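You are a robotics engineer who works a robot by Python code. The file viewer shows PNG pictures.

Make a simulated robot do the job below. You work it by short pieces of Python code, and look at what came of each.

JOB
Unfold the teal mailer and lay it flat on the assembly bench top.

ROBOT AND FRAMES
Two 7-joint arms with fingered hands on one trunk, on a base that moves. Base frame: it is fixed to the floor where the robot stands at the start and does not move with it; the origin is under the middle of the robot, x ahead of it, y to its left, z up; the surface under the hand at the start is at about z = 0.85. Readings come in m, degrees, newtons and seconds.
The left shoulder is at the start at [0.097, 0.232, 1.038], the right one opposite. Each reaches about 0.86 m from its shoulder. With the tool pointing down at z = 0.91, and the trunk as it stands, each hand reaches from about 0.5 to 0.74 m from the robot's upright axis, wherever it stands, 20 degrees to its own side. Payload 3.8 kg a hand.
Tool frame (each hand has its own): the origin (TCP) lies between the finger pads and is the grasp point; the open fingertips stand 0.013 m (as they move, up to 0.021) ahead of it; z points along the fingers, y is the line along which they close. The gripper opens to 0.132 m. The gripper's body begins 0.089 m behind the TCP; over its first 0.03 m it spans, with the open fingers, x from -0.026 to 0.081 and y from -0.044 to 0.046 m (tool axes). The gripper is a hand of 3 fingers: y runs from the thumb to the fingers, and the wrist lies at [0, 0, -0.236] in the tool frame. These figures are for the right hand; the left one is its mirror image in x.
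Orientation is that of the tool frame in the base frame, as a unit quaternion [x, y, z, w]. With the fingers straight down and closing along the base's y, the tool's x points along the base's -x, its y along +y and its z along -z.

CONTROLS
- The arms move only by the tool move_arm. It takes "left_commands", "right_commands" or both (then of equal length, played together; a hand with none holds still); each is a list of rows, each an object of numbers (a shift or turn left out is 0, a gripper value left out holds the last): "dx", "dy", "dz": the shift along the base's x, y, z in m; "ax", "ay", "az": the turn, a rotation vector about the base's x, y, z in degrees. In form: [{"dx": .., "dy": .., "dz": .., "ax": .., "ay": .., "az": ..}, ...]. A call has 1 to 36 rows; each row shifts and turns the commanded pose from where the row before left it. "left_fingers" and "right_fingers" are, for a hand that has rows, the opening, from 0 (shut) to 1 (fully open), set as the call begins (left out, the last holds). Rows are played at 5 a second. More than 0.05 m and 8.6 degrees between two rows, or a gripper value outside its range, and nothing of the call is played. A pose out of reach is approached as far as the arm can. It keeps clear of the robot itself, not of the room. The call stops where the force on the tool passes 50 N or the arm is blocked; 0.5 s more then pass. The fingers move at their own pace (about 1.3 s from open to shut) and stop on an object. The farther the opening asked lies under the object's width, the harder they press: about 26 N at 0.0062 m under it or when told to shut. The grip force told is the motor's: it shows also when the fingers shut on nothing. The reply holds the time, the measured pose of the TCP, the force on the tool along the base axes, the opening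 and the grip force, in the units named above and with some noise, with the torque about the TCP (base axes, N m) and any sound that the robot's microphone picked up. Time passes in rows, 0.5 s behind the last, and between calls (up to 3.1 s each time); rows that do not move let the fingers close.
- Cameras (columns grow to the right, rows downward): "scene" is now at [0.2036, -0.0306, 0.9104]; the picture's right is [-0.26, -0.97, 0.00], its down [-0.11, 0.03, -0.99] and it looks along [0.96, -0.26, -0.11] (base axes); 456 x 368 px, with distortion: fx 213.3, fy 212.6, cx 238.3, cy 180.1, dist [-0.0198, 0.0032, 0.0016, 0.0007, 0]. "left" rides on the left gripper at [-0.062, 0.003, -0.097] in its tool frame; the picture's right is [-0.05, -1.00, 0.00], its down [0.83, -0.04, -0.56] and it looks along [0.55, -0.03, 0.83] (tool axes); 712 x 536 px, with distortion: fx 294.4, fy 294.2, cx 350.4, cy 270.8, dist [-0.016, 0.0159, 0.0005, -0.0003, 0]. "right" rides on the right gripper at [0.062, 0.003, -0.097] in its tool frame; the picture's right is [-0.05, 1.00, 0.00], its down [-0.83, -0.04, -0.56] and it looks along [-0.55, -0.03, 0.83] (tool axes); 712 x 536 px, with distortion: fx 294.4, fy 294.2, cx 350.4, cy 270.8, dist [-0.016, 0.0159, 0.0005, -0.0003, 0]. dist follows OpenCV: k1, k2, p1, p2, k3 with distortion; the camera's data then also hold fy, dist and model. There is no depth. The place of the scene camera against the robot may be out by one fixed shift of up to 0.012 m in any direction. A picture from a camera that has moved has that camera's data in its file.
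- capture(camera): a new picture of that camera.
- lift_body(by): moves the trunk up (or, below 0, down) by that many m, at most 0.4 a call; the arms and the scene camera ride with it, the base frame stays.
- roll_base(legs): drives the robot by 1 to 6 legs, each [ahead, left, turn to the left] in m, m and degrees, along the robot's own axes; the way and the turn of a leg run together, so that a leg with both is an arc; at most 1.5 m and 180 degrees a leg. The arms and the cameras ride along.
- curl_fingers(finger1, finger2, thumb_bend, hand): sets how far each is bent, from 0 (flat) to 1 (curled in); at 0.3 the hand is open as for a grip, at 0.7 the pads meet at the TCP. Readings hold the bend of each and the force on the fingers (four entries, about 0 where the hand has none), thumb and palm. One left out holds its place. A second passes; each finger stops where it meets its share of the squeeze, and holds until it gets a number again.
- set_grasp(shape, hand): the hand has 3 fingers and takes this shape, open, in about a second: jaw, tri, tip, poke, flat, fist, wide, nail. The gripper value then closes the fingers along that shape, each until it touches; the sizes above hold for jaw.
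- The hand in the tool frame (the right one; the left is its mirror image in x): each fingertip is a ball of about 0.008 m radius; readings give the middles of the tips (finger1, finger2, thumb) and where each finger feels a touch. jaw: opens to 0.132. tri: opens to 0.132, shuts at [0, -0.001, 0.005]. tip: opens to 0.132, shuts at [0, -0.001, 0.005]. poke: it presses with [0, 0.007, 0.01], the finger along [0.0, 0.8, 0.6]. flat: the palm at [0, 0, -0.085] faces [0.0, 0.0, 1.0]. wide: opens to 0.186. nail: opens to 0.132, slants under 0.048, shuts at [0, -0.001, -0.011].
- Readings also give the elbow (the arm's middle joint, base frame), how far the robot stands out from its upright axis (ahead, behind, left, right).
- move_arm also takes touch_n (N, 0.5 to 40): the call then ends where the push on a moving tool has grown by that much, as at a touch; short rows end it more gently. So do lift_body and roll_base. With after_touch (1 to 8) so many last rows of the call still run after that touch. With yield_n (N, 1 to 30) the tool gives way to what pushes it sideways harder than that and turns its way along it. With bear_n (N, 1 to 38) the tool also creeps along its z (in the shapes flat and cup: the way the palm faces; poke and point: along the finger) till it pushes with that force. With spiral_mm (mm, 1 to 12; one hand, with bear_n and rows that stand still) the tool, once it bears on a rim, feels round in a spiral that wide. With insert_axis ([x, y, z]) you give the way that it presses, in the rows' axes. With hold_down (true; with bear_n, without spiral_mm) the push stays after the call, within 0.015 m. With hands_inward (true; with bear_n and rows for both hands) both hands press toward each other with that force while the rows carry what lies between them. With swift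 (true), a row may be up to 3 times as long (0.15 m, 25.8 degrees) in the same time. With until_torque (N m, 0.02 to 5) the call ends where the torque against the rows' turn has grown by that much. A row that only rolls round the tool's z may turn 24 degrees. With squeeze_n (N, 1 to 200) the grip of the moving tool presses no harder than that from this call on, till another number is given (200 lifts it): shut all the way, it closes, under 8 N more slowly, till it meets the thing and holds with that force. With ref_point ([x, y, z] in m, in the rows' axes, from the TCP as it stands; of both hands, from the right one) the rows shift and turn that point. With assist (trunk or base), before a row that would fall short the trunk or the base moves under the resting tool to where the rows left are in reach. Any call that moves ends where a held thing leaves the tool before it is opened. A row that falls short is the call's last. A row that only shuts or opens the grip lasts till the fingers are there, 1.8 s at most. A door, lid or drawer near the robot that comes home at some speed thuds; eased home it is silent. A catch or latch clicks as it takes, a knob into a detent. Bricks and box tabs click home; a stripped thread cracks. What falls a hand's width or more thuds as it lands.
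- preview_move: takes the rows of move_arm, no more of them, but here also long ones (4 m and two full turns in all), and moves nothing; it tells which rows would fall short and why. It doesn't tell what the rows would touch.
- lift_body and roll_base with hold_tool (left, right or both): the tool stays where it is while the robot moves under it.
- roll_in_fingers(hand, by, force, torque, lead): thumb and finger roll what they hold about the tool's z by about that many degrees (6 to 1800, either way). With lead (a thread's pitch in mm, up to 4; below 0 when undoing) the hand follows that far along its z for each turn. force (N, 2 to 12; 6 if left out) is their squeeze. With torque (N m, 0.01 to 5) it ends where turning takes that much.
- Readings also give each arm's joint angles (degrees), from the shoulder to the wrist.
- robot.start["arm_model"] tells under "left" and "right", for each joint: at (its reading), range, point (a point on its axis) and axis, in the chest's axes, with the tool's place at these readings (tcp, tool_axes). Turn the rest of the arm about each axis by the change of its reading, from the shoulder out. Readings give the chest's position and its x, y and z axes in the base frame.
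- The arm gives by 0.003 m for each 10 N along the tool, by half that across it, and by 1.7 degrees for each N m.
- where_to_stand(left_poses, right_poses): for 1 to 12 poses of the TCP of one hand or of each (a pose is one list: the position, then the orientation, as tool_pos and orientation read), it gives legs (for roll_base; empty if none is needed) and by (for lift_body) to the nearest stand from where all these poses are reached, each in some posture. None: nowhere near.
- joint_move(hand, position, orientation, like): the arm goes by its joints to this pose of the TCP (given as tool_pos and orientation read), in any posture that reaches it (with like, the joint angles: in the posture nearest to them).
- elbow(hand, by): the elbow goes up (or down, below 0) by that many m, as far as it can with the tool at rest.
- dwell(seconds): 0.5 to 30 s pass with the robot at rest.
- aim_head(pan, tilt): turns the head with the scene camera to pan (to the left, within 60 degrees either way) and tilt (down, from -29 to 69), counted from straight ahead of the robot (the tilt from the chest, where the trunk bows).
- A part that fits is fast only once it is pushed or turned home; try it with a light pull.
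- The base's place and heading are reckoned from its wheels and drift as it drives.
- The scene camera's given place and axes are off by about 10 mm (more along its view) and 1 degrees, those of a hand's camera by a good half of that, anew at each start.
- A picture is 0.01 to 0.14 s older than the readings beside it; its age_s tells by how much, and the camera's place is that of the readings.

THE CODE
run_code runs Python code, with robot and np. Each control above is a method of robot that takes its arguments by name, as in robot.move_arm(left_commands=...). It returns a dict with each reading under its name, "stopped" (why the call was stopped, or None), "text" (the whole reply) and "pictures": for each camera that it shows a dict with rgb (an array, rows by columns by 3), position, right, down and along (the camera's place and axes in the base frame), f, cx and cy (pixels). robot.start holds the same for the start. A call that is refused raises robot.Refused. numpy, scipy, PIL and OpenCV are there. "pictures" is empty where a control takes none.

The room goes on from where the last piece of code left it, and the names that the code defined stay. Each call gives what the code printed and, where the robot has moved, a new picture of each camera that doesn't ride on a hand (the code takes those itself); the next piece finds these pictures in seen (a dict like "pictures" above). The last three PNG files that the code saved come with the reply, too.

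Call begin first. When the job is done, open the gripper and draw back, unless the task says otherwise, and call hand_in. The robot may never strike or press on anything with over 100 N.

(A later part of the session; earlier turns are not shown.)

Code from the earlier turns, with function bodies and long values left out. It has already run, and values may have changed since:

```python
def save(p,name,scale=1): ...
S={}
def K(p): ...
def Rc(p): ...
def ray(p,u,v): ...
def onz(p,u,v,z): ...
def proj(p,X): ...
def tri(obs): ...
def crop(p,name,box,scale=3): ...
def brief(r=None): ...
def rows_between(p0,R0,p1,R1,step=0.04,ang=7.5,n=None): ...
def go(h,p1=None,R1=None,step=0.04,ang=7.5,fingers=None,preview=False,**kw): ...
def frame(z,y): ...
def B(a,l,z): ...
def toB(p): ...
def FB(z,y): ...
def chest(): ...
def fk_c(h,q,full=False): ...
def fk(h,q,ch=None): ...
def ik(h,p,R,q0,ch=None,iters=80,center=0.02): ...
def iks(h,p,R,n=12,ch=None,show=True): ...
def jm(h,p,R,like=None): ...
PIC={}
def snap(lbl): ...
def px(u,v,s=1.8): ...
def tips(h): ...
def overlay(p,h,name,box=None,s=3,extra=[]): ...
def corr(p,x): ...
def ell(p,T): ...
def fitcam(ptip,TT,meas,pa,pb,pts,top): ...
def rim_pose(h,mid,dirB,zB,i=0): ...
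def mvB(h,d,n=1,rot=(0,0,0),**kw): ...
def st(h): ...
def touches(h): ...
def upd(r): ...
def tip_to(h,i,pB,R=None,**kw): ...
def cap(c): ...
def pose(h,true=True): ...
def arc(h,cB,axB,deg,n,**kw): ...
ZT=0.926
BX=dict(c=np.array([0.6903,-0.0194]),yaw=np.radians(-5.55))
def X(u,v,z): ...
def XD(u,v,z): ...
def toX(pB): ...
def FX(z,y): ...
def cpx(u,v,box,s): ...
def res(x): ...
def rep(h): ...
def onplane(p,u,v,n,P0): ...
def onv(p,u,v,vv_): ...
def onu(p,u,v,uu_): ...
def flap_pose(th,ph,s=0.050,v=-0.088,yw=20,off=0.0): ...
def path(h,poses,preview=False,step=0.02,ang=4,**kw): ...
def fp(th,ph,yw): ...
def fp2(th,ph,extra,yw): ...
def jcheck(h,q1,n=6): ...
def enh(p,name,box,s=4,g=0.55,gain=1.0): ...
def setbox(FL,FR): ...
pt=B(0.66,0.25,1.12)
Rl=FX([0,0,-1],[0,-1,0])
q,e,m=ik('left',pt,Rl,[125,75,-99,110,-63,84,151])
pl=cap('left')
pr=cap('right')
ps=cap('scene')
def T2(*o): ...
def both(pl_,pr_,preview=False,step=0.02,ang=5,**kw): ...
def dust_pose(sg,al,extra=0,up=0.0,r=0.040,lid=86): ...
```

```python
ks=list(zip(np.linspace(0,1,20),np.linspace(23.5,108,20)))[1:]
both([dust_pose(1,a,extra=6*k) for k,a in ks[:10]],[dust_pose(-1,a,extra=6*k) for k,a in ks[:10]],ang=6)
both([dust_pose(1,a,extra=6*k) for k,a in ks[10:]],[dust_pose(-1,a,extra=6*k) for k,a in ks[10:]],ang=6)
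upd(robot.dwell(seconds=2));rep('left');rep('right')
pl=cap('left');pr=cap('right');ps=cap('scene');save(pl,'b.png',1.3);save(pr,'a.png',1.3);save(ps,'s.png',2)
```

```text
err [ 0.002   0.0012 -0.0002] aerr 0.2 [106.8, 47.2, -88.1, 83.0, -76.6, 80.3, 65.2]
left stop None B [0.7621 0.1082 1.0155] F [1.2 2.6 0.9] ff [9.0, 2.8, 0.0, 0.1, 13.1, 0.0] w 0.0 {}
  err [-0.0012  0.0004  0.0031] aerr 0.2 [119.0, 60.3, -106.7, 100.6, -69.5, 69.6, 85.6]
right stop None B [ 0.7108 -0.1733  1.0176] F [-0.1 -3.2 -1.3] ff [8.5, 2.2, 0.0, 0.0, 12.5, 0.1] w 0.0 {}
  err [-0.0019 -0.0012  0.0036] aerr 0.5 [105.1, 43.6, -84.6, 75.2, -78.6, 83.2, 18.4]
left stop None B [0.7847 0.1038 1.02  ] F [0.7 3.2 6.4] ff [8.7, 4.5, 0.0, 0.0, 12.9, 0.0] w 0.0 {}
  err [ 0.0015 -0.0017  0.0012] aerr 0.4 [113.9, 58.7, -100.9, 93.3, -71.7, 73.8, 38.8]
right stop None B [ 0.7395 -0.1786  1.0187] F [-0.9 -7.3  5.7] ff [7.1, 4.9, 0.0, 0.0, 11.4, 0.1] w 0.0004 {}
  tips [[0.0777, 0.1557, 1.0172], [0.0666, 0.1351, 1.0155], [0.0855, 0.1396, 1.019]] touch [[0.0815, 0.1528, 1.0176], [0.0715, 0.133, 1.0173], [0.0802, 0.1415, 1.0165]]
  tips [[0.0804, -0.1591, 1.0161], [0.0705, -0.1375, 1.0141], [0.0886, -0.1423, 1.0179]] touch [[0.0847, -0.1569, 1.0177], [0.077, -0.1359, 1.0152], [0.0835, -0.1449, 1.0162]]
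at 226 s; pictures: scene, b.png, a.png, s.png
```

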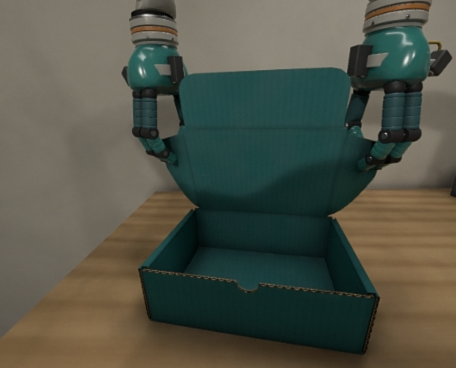

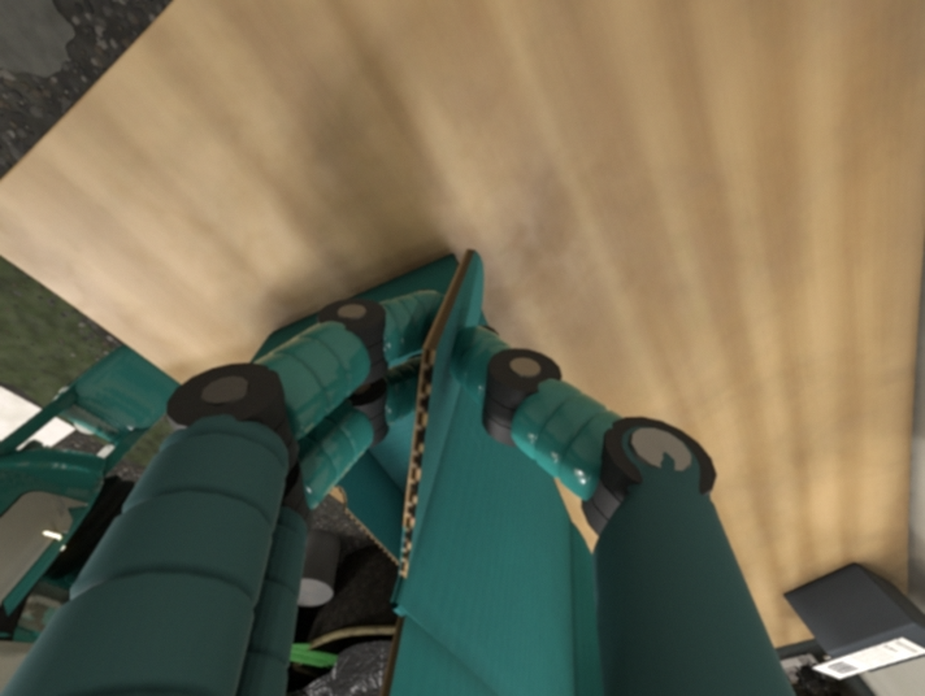

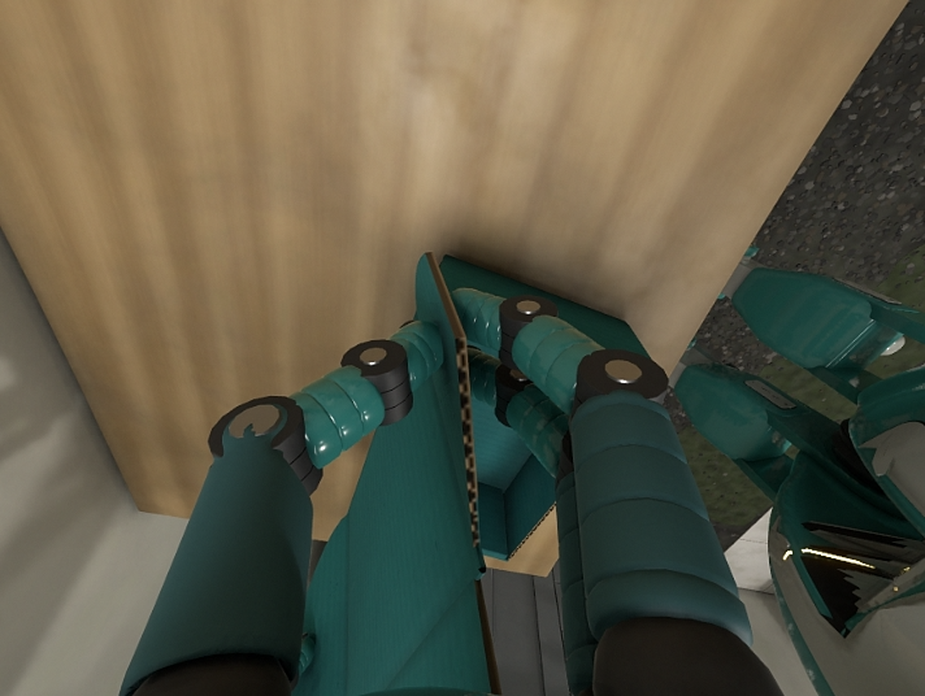

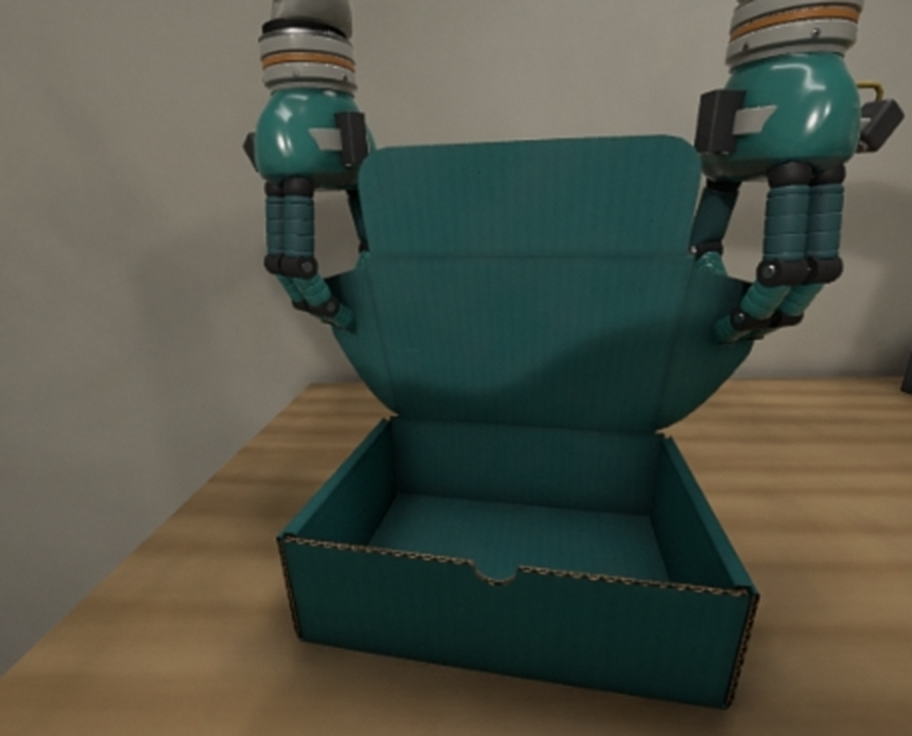

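```python
ks=[(4,102),(2,97),(0,93)]
both([dust_pose(1,a,extra=e,up=0.004) for e,a in ks],[dust_pose(-1,a,extra=e,up=0.004) for e,a in ks],ang=4)
c0=BX['c'].copy();y0=BX['yaw'];c1=np.array([0.695,-0.055]);y1=np.radians(0.8)
PL=[];PR=[]
for k in np.linspace(0,1,15)[1:]:
    BX['c']=c0+(c1-c0)*k;BX['yaw']=y0+(y1-y0)*k;PL.append(dust_pose(1,93,up=0.004));PR.append(dust_pose(-1,93,up=0.004))
both(PL,PR)
upd(robot.move_arm(left_commands=[{}]*5,right_commands=[{}]*5,left_fingers=0.3,right_fingers=0.3));upd(robot.dwell(seconds=3))
both([dust_pose(1,93,up=0.07,r=0.055)],[dust_pose(-1,93,up=0.07,r=0.055)],step=0.015)
pl=cap('left');pr=cap('right');ps=cap('scene');save(pl,'b.png',1.6);save(pr,'a.png',1.6);save(ps,'s.png',2.5)
```

```text
err [ 0.0014  0.0019 -0.0022] aerr 0.4 [106.2, 45.5, -86.7, 77.6, -76.6, 82.1, 39.7]
left stop None B [0.779  0.1109 1.0177] F [0.1 5.5 0.5] ff [7.2, 5.4, 0.1, 0.1, 12.3, 0.0] w 0.0 {}
  err [-0.0016 -0.     -0.0036] aerr 0.5 [116.7, 60.0, -104.2, 97.0, -70.2, 71.5, 61.0]
right stop None B [ 0.7252 -0.1783  1.0185] F [-0.9 -5.7 -0.2] ff [5.5, 6.3, 0.1, 0.0, 11.0, 0.0] w 0.0 {}
  err [-0.0007  0.0007 -0.0009] aerr 0.3 [107.6, 44.8, -87.4, 81.5, -76.8, 81.4, 55.3]
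left stop None B [0.7628 0.0921 1.0189] F [0.3 6.3 1.1] ff [6.7, 5.6, 0.0, 0.0, 11.4, 0.0] w 0.0 {}
  err [ 0.0006 -0.001   0.0013] aerr 0.6 [113.4, 58.0, -101.9, 85.3, -69.2, 74.5, 41.8]
right stop None B [ 0.7689 -0.1997  1.023 ] F [-0.2 -7.4  0. ] ff [5.0, 7.0, 0.0, 0.1, 11.2, 0.0] w 0.0003 {}
  err [ 0.0014 -0.0003  0.0006] aerr 0.1 [112.6, 47.4, -84.7, 79.5, -73.0, 88.3, 52.7]
left stop None B [0.7602 0.1042 1.0868] F [ 0.9 -0.4  0. ] ff [0.0, 0.0, 0.0, 0.0, 0.0, 0.0] w 0.0392 {}
  err [-0.0006 -0.0011 -0.0031] aerr 0.1 [117.7, 61.3, -99.3, 83.7, -66.4, 81.6, 38.4]
right stop None B [ 0.7638 -0.2143  1.0844] F [-0.2 -1.   0. ] ff [0.0, 0.0, 0.1, 0.0, 0.0, 0.0] w 0.0404 {}
at 237 s; pictures: scene, b.png, a.png, s.png
```

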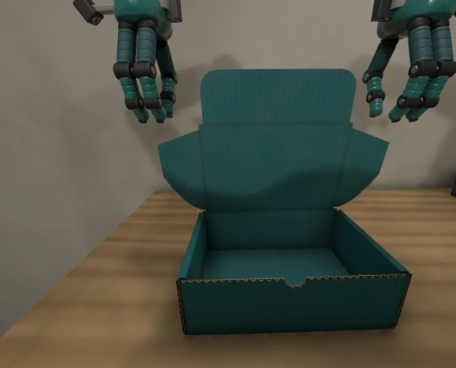

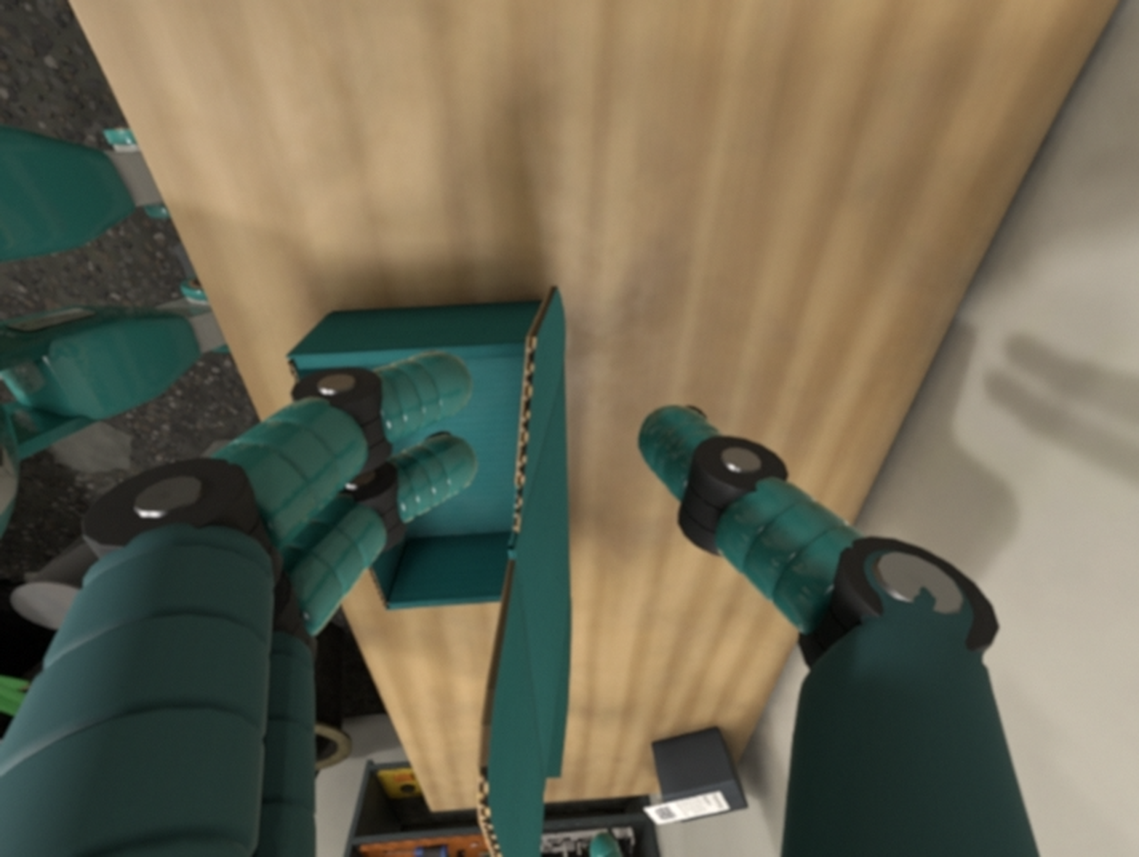

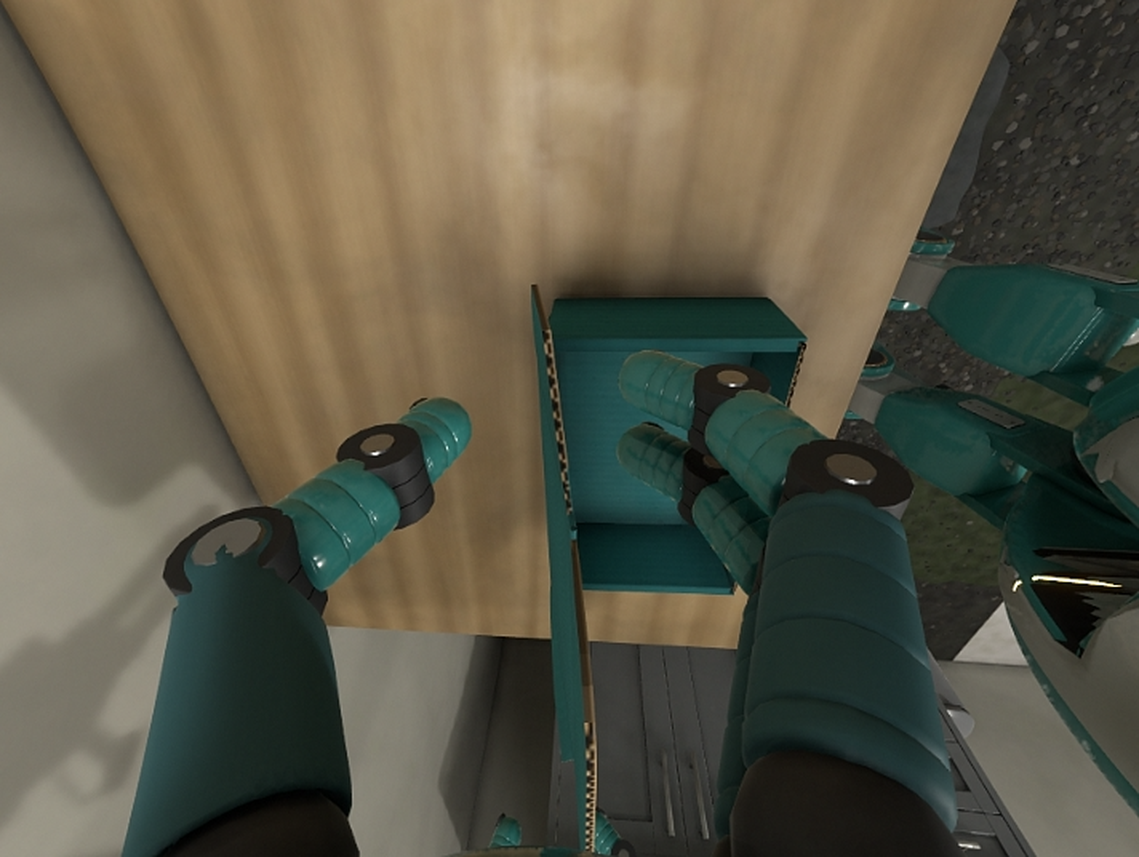

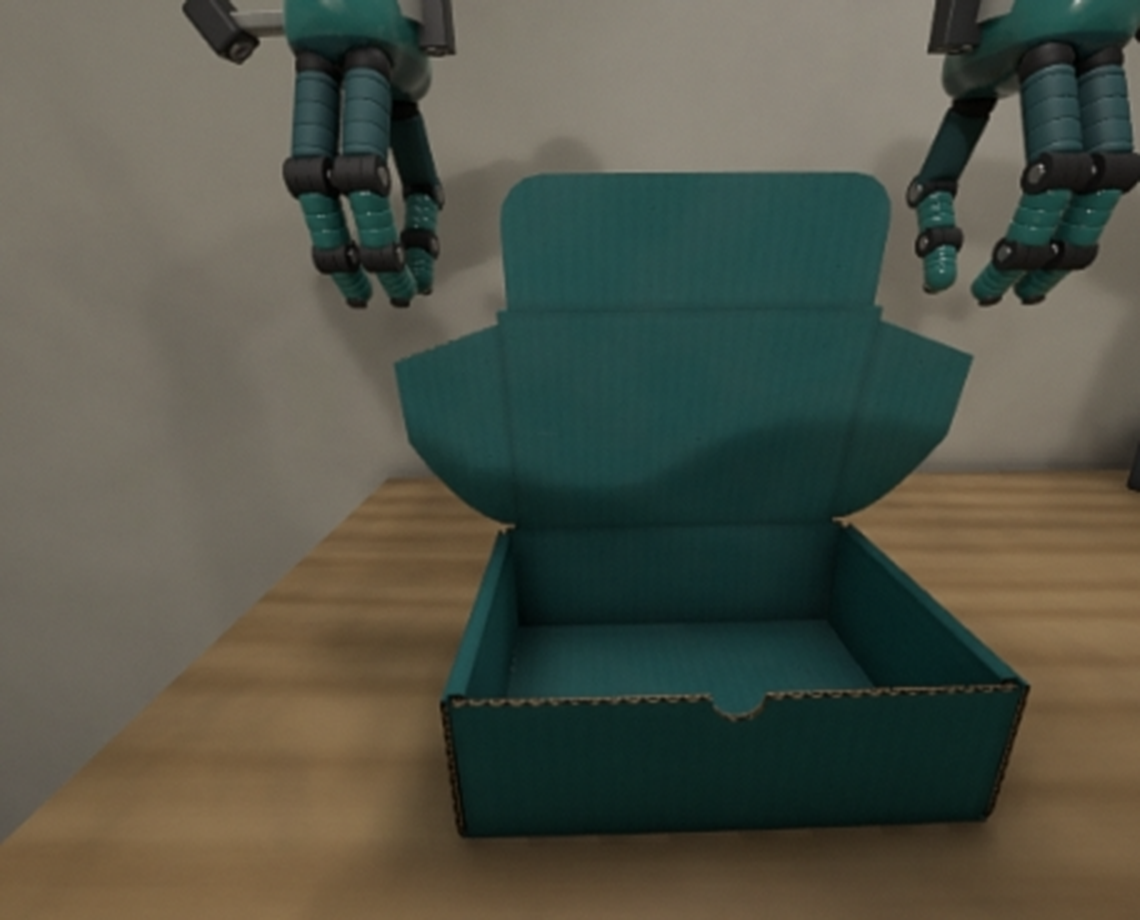

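```python
FLp=T2((pl,288,355,1.6),(pr,734,594,1.6),(ps,441,701,2.5));FRp=T2((pl,388,609,1.6),(pr,806,339,1.6),(ps,1029,686,2.5))
a_,b_=toB(onz(pl,*px(288,355,1.6),ZT)),toB(onz(pr,*px(806,339,1.6),ZT));setbox(a_,b_)
go('right',B(0.68,-0.30,1.08),FB([0,0,-1],[-1,0,0]))
Rv=FX([0.15,0,-1],[-1,0,0])
go('left',B(*X(-0.04,0.15,1.06)),Rv);go('left',B(*X(-0.02,0.0,1.0)),Rv);go('left',B(*X(-0.005,-0.03,0.90)),Rv,step=0.02,touch_n=4)
pl=cap('left');PIC['w1']=pl;enh(pl,'b.png',(0,0,712,536),2,0.7,1.4)
```

```text
[-0.0767  0.1129  0.9221] [[1.2, 0.7], [-0.3, 1.5], [0.4, 2.1]]
[-0.0705 -0.1239  0.9212] [[1.0, 0.9], [2.1, -0.1], [-1.9, 0.8]]
box [ 0.6996 -0.0574] 2.9163057277286217 L 0.24112237037262085
right stop None pos [ 0.5834 -0.4617  1.0771] err [ 0.0017  0.001  -0.0029] aerr 0.3 F [0.1, 0.8, -0.1] w 0.0404 0.0
left stop None pos [ 0.6515 -0.0773  1.0619] err [-0.002   0.0007  0.0019] aerr 0.6 F [-0.1, 0.8, 0.2] w 0.0392 0.0
left stop None pos [ 0.6434 -0.2305  0.9973] err [ 0.0009 -0.0016 -0.0027] aerr 0.2 F [0.5, -0.6, 1.3] w 0.0392 0.1
left stop None pos [ 0.6519 -0.2605  0.9003] err [0.0008 0.0008 0.0003] aerr 0.2 F [0.5, 0.2, 0.0] w 0.0392 0.0
at 246 s; pictures: scene, b.png
```

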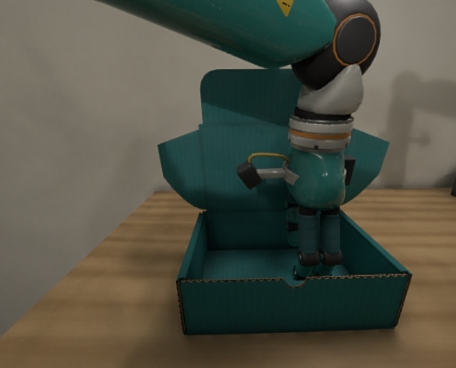

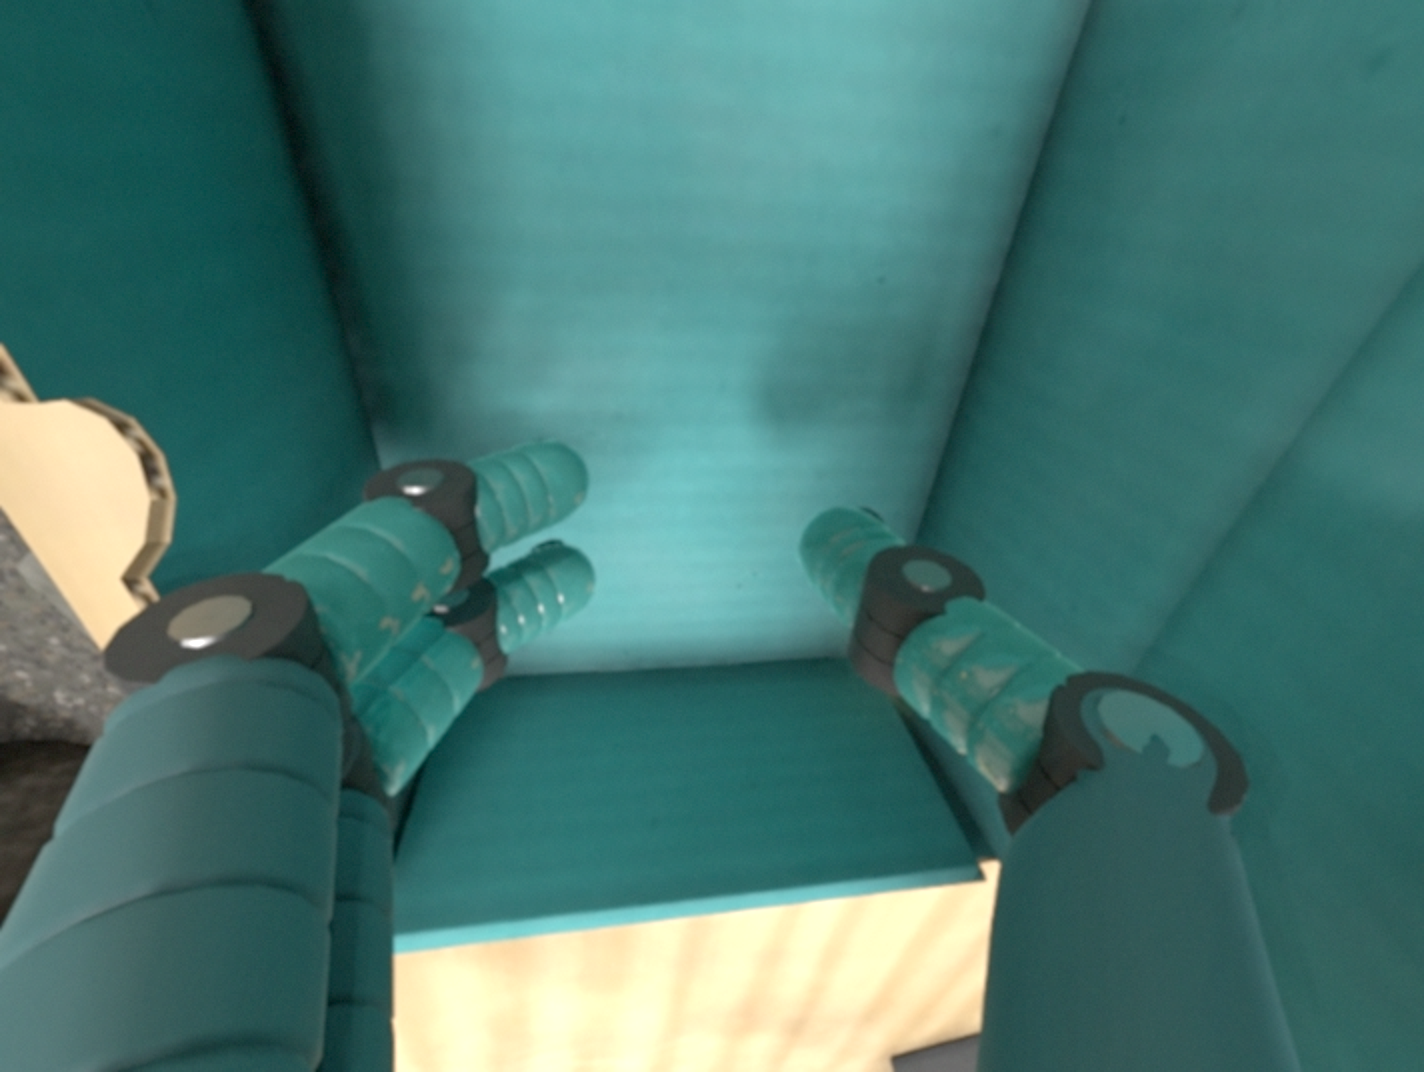

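```python
enh(pl,'a.png',(180,300,520,490),4,0.7,1.4)
upd(robot.move_arm(left_commands=[{}]*4,left_fingers=0.6))
Rv2=FX([0.1,-0.35,-1],[-1,0,0])
go('left',B(*X(0.0,-0.04,0.885)),Rv2,step=0.01,ang=4,touch_n=3)
pl=cap('left');PIC['w2']=pl;enh(pl,'b.png',(130,180,580,460),3,0.7,1.4)
```

```text
left stop None pos [ 0.6535 -0.2724  0.8868] err [-0.0005 -0.0003  0.0018] aerr 0.2 F [-0.2, 0.4, 0.1] w 0.0786 0.0
at 249 s; pictures: scene, a.png, b.png
```

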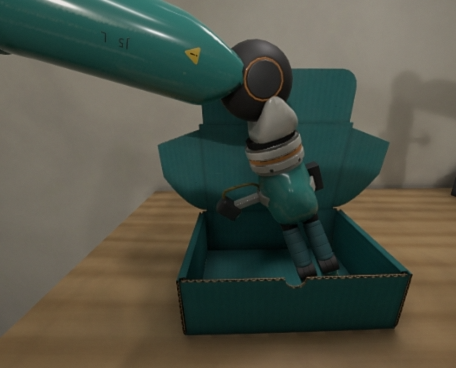

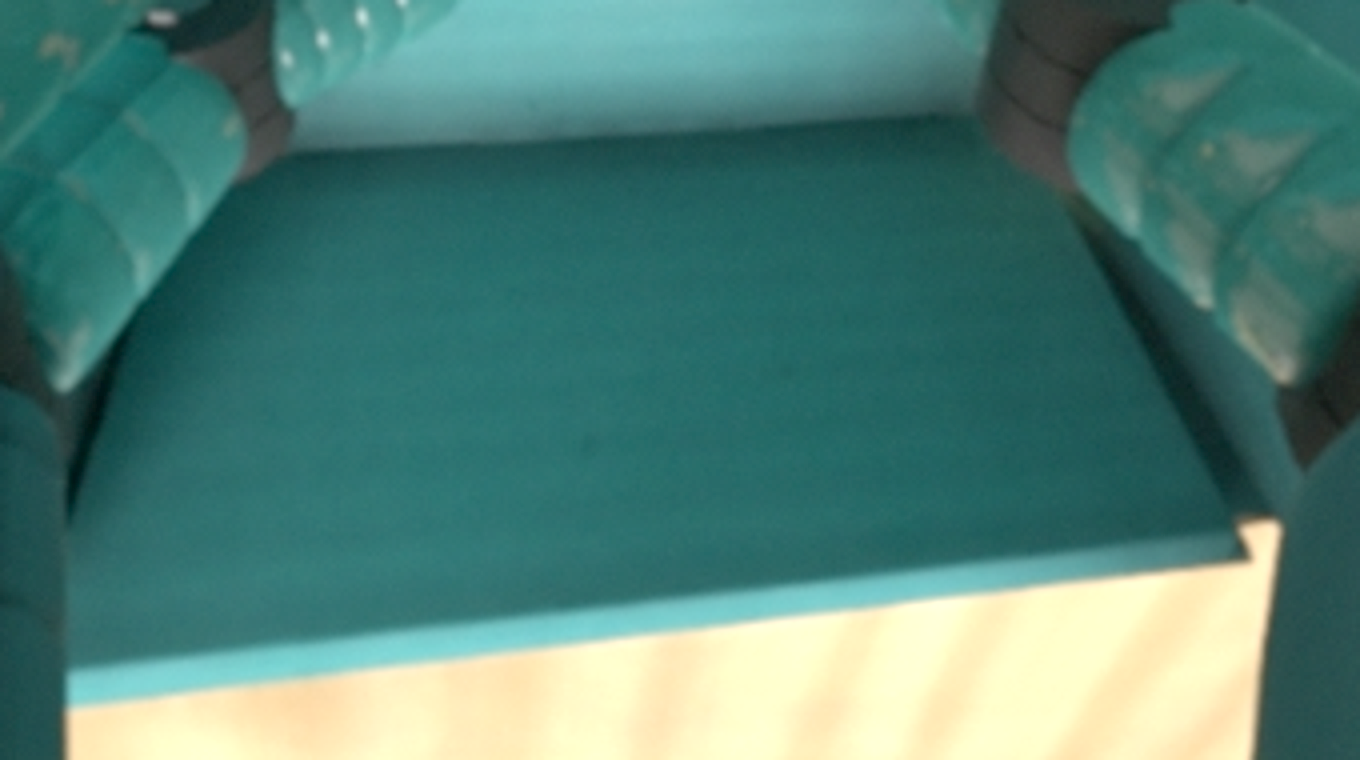

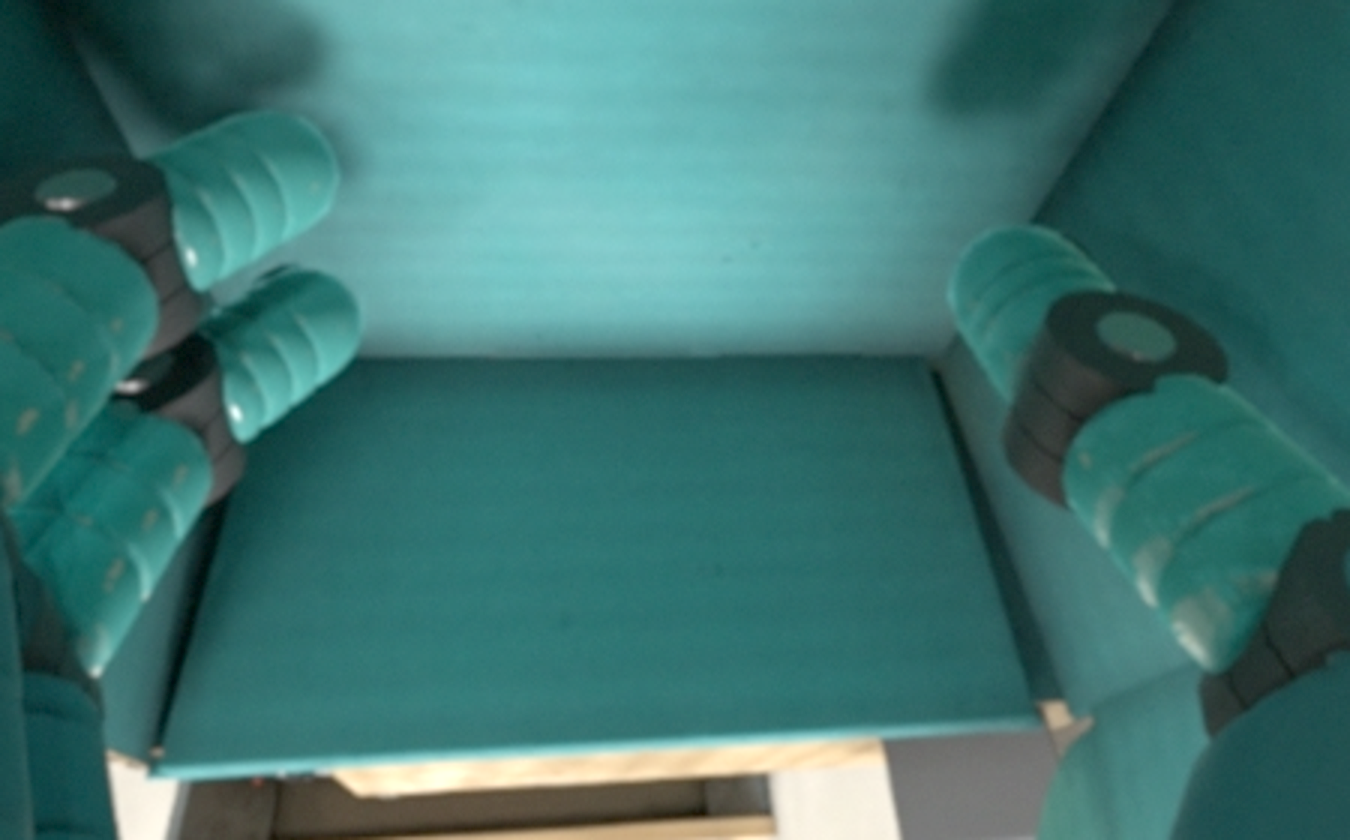

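```python
go('left',B(*X(-0.02,0.0,1.02)),FX([0.1,-0.1,-1],[-1,0,0]),step=0.03)
go('left',B(*X(-0.03,0.113,1.02)),FX([0,0,-1],[-0.7,-0.7,0]));go('left',B(*X(-0.015,0.113,0.97)),FX([0,0,-1],[0,-1,0]))
go('right',B(*X(-0.04,-0.2,1.05)),FX([0,0,-1],[-0.7,0.7,0]));go('right',B(*X(-0.015,-0.113,0.97)),FX([0,0,-1],[0,1,0]))
upd(robot.move_arm(left_commands=[{}]*4,right_commands=[{}]*4,left_fingers=0.3,right_fingers=0.3))
upd(robot.aim_head(pan=-6,tilt=32))
pl=cap('left');pr=cap('right');ps=cap('scene');save(pl,'b.png',1.6);save(pr,'a.png',1.6);brief()
```

```text
left stop None pos [ 0.6421 -0.2301  1.0201] err [-0.0004 -0.0012  0.0001] aerr 0.3 F [0.5, 0.4, -0.2] w 0.0786 0.0
left stop None pos [ 0.6564 -0.1137  1.0207] err [0.0006 0.0026 0.0007] aerr 0.4 F [0.1, -0.5, -0.7] w 0.0786 0.0
left stop None pos [ 0.6693 -0.1207  0.9687] err [-0.0012 -0.0014 -0.0013] aerr 0.2 F [0.3, -0.5, -0.3] w 0.0786 0.0
right stop None pos [ 0.5807 -0.4201  1.053 ] err [-0.0014  0.0005  0.003 ] aerr 0.4 F [-0.4, 0.7, 0.8] w 0.0404 0.1
right stop None pos [ 0.6265 -0.3405  0.9712] err [0.0022 0.0001 0.0012] aerr 0.1 F [0.2, 0.5, 1.1] w 0.0404 0.1
stop None t 260.1
left [ 0.6688 -0.1204  0.9699] [ 0.995 -0.104  0.001 -0.001] F [0.3, -0.7, -0.6] w 0.0391 g 0.1 J [112.1, 43.1, -97.7, 97.2, -72.7, 70.8, 164.4]
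right [ 0.6273 -0.3413  0.9698] [0.102 0.995 0.001 0.   ] F [-0.1, 0.1, -0.2] w 0.0404 g 0.1 J [117.6, 58.4, -112.0, 102.0, -67.8, 64.0, 143.1]
at 260 s; pictures: scene, b.png, a.png
```

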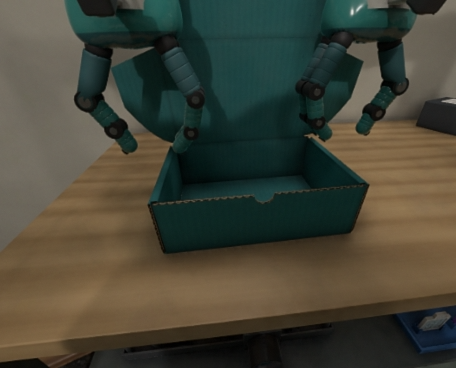

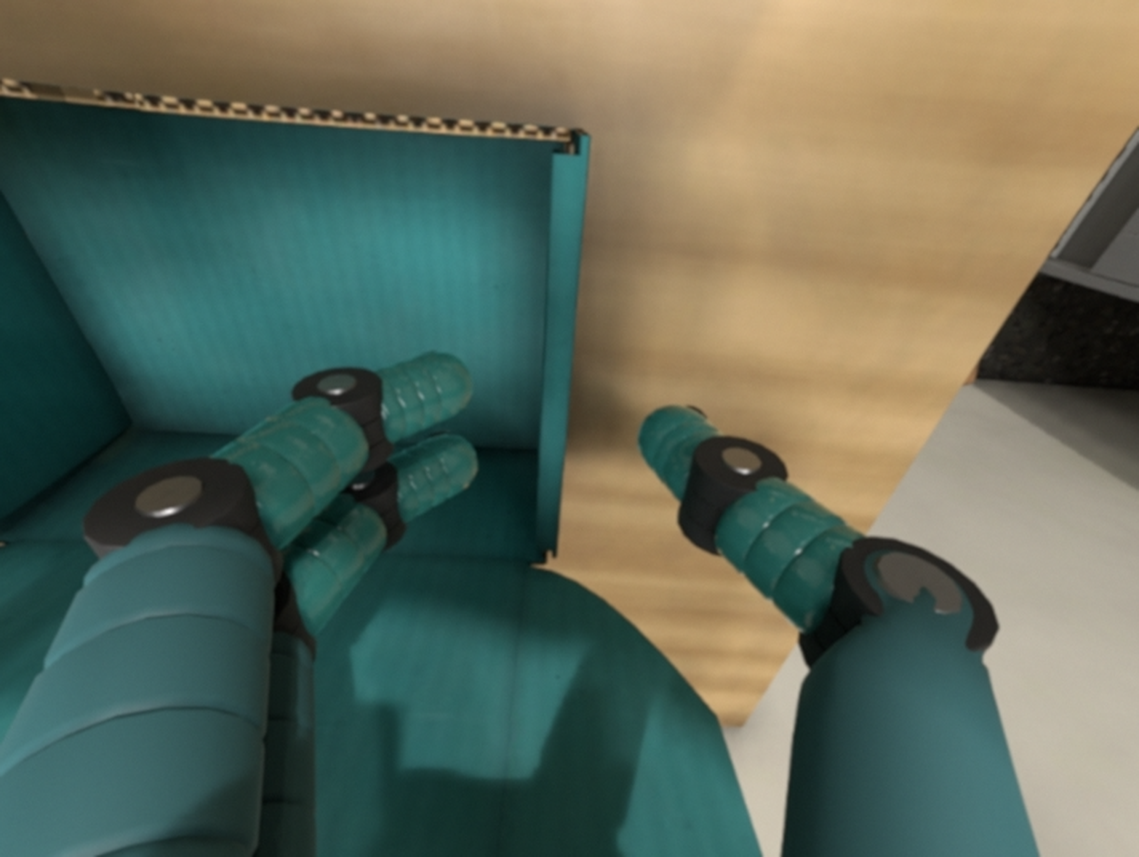

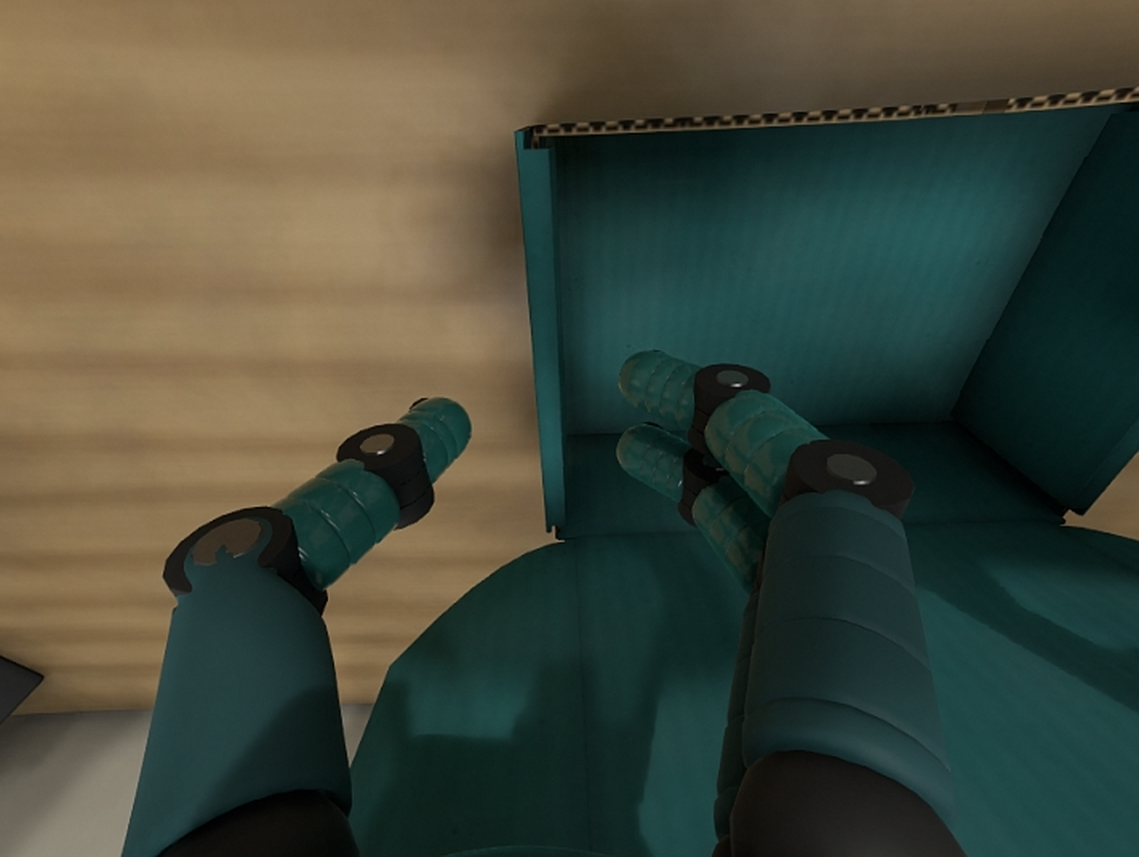

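```python
a_,b_=toB(onz(pl,*px(590,134,1.6),0.925)),toB(onz(pr,*px(514,131,1.6),0.925));setbox(a_,b_)
print(toX(toB(onz(pl,*px(557,557,1.6),0.925))),toX(toB(onz(pr,*px(546,530,1.6),0.925))))
def wall_pose(sg,v,z,roll=0,u=-0.005):
    r=np.radians(roll);R=FX([0,sg*np.sin(r),-np.cos(r)],[0,-sg,0]);return B(*X(u,sg*v,z))-R.apply([0,0,0.005]),R
both([wall_pose(1,0.120,0.96),wall_pose(1,0.120,0.912)],[wall_pose(-1,0.120,0.96),wall_pose(-1,0.120,0.912)],step=0.012)
def mv2(dl,dr,n=1,rl=(0,0,0),rr=(0,0,0),**kw):
    def row(d,r):
        v=B(*XD(*d))/n;w=B(*XD(*r))/n;return [dict(dx=v[0],dy=v[1],dz=v[2],ax=w[0],ay=w[1],az=w[2])]*n
    return upd(robot.move_arm(left_commands=row(dl,rl)+[{}]*2,right_commands=row(dr,rr)+[{}]*2,**kw))
def FXv(h): return np.round(toX(toB(S.get(h+'_mean force',S[h+'_wrist_force']))+X(0,0,0)),1)
def log2(r):
    tl,tr=[toX(toB(tips(h)[:2].mean(0))) for h in('left','right')]
    print(np.round(tl,4),FXv('left'),np.round(tr,4),FXv('right'),S['stopped'] or '',[l for l in r['text'].split('\n') if 'sound' in l or 'heard' in l or 'click' in l])
for k in range(8):
    r=mv2([0,0.002,0],[0,-0.002,0],n=2);log2(r)
    if max(abs(FXv('left')[1]),abs(FXv('right')[1]))>9:break
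pl=cap('left');pr=cap('right');save(pl,'b.png',1.6);save(pr,'a.png',1.6)
```

```text
box [ 0.6958 -0.0594] 2.246752952817345 L 0.23940474247469004
[0.0769 0.1188 0.925 ] [ 0.0762 -0.1186  0.925 ]
  err [ 0.0017 -0.0006 -0.0012] aerr 0.2 [107.2, 41.4, -100.2, 95.2, -77.2, 66.7, 163.3]
left stop None B [0.6891 0.0618 0.9155] F [-0.2  0.1  0.9] ff [0.0, 0.0, 0.1, 0.0, 0.0, 0.0] w 0.0391 {}
  err [ 0.0008  0.0023 -0.0014] aerr 0.5 [113.2, 55.9, -115.3, 101.2, -72.1, 57.6, 145.1]
right stop None B [ 0.697  -0.1785  0.9158] F [ 0.2 -0.8  0.9] ff [0.1, 0.1, 0.0, 0.0, 0.1, 0.0] w 0.0404 {}
[-0.0041  0.0942  0.9114] [-0.3  0.2 -0.1] [-0.0055 -0.0927  0.9115] [-0.2 -0.2 -0.1]  []
[-0.0035  0.0951  0.9119] [ 0.1  0.1 -0.2] [-0.0035 -0.094   0.9114] [ 0.1  0.1 -0.3]  []
[-0.0052  0.0974  0.9112] [-0.1  0.1 -0.2] [-0.0031 -0.0953  0.9119] [-0.1 -0.4 -0.2]  []
[-0.0045  0.0998  0.9107] [-0.4 -0.4  0.2] [-0.0026 -0.0975  0.9109] [ 0.  -0.3 -0. ]  []
[-0.0033  0.1008  0.9106] [ 0.2 -1.1 -0.2] [-0.0033 -0.099   0.9122] [ 0.2  0.6 -0.1]  []
[-0.0055  0.1016  0.9115] [-0.1 -3.7 -0.1] [-0.0066 -0.1007  0.9139] [ 0.1  3.7 -0.2]  []
[-0.0046  0.1027  0.9101] [-0.1 -7.3 -0.3] [-0.005  -0.0999  0.9139] [ 0.2  6.9 -0.4]  []
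[-0.0026  0.1016  0.9119] [  0.3 -10.6  -0.6] [-0.0053 -0.1002  0.9144] [-0.2 10.8 -0.4]  []
at 270 s; pictures: scene, b.png, a.png
```

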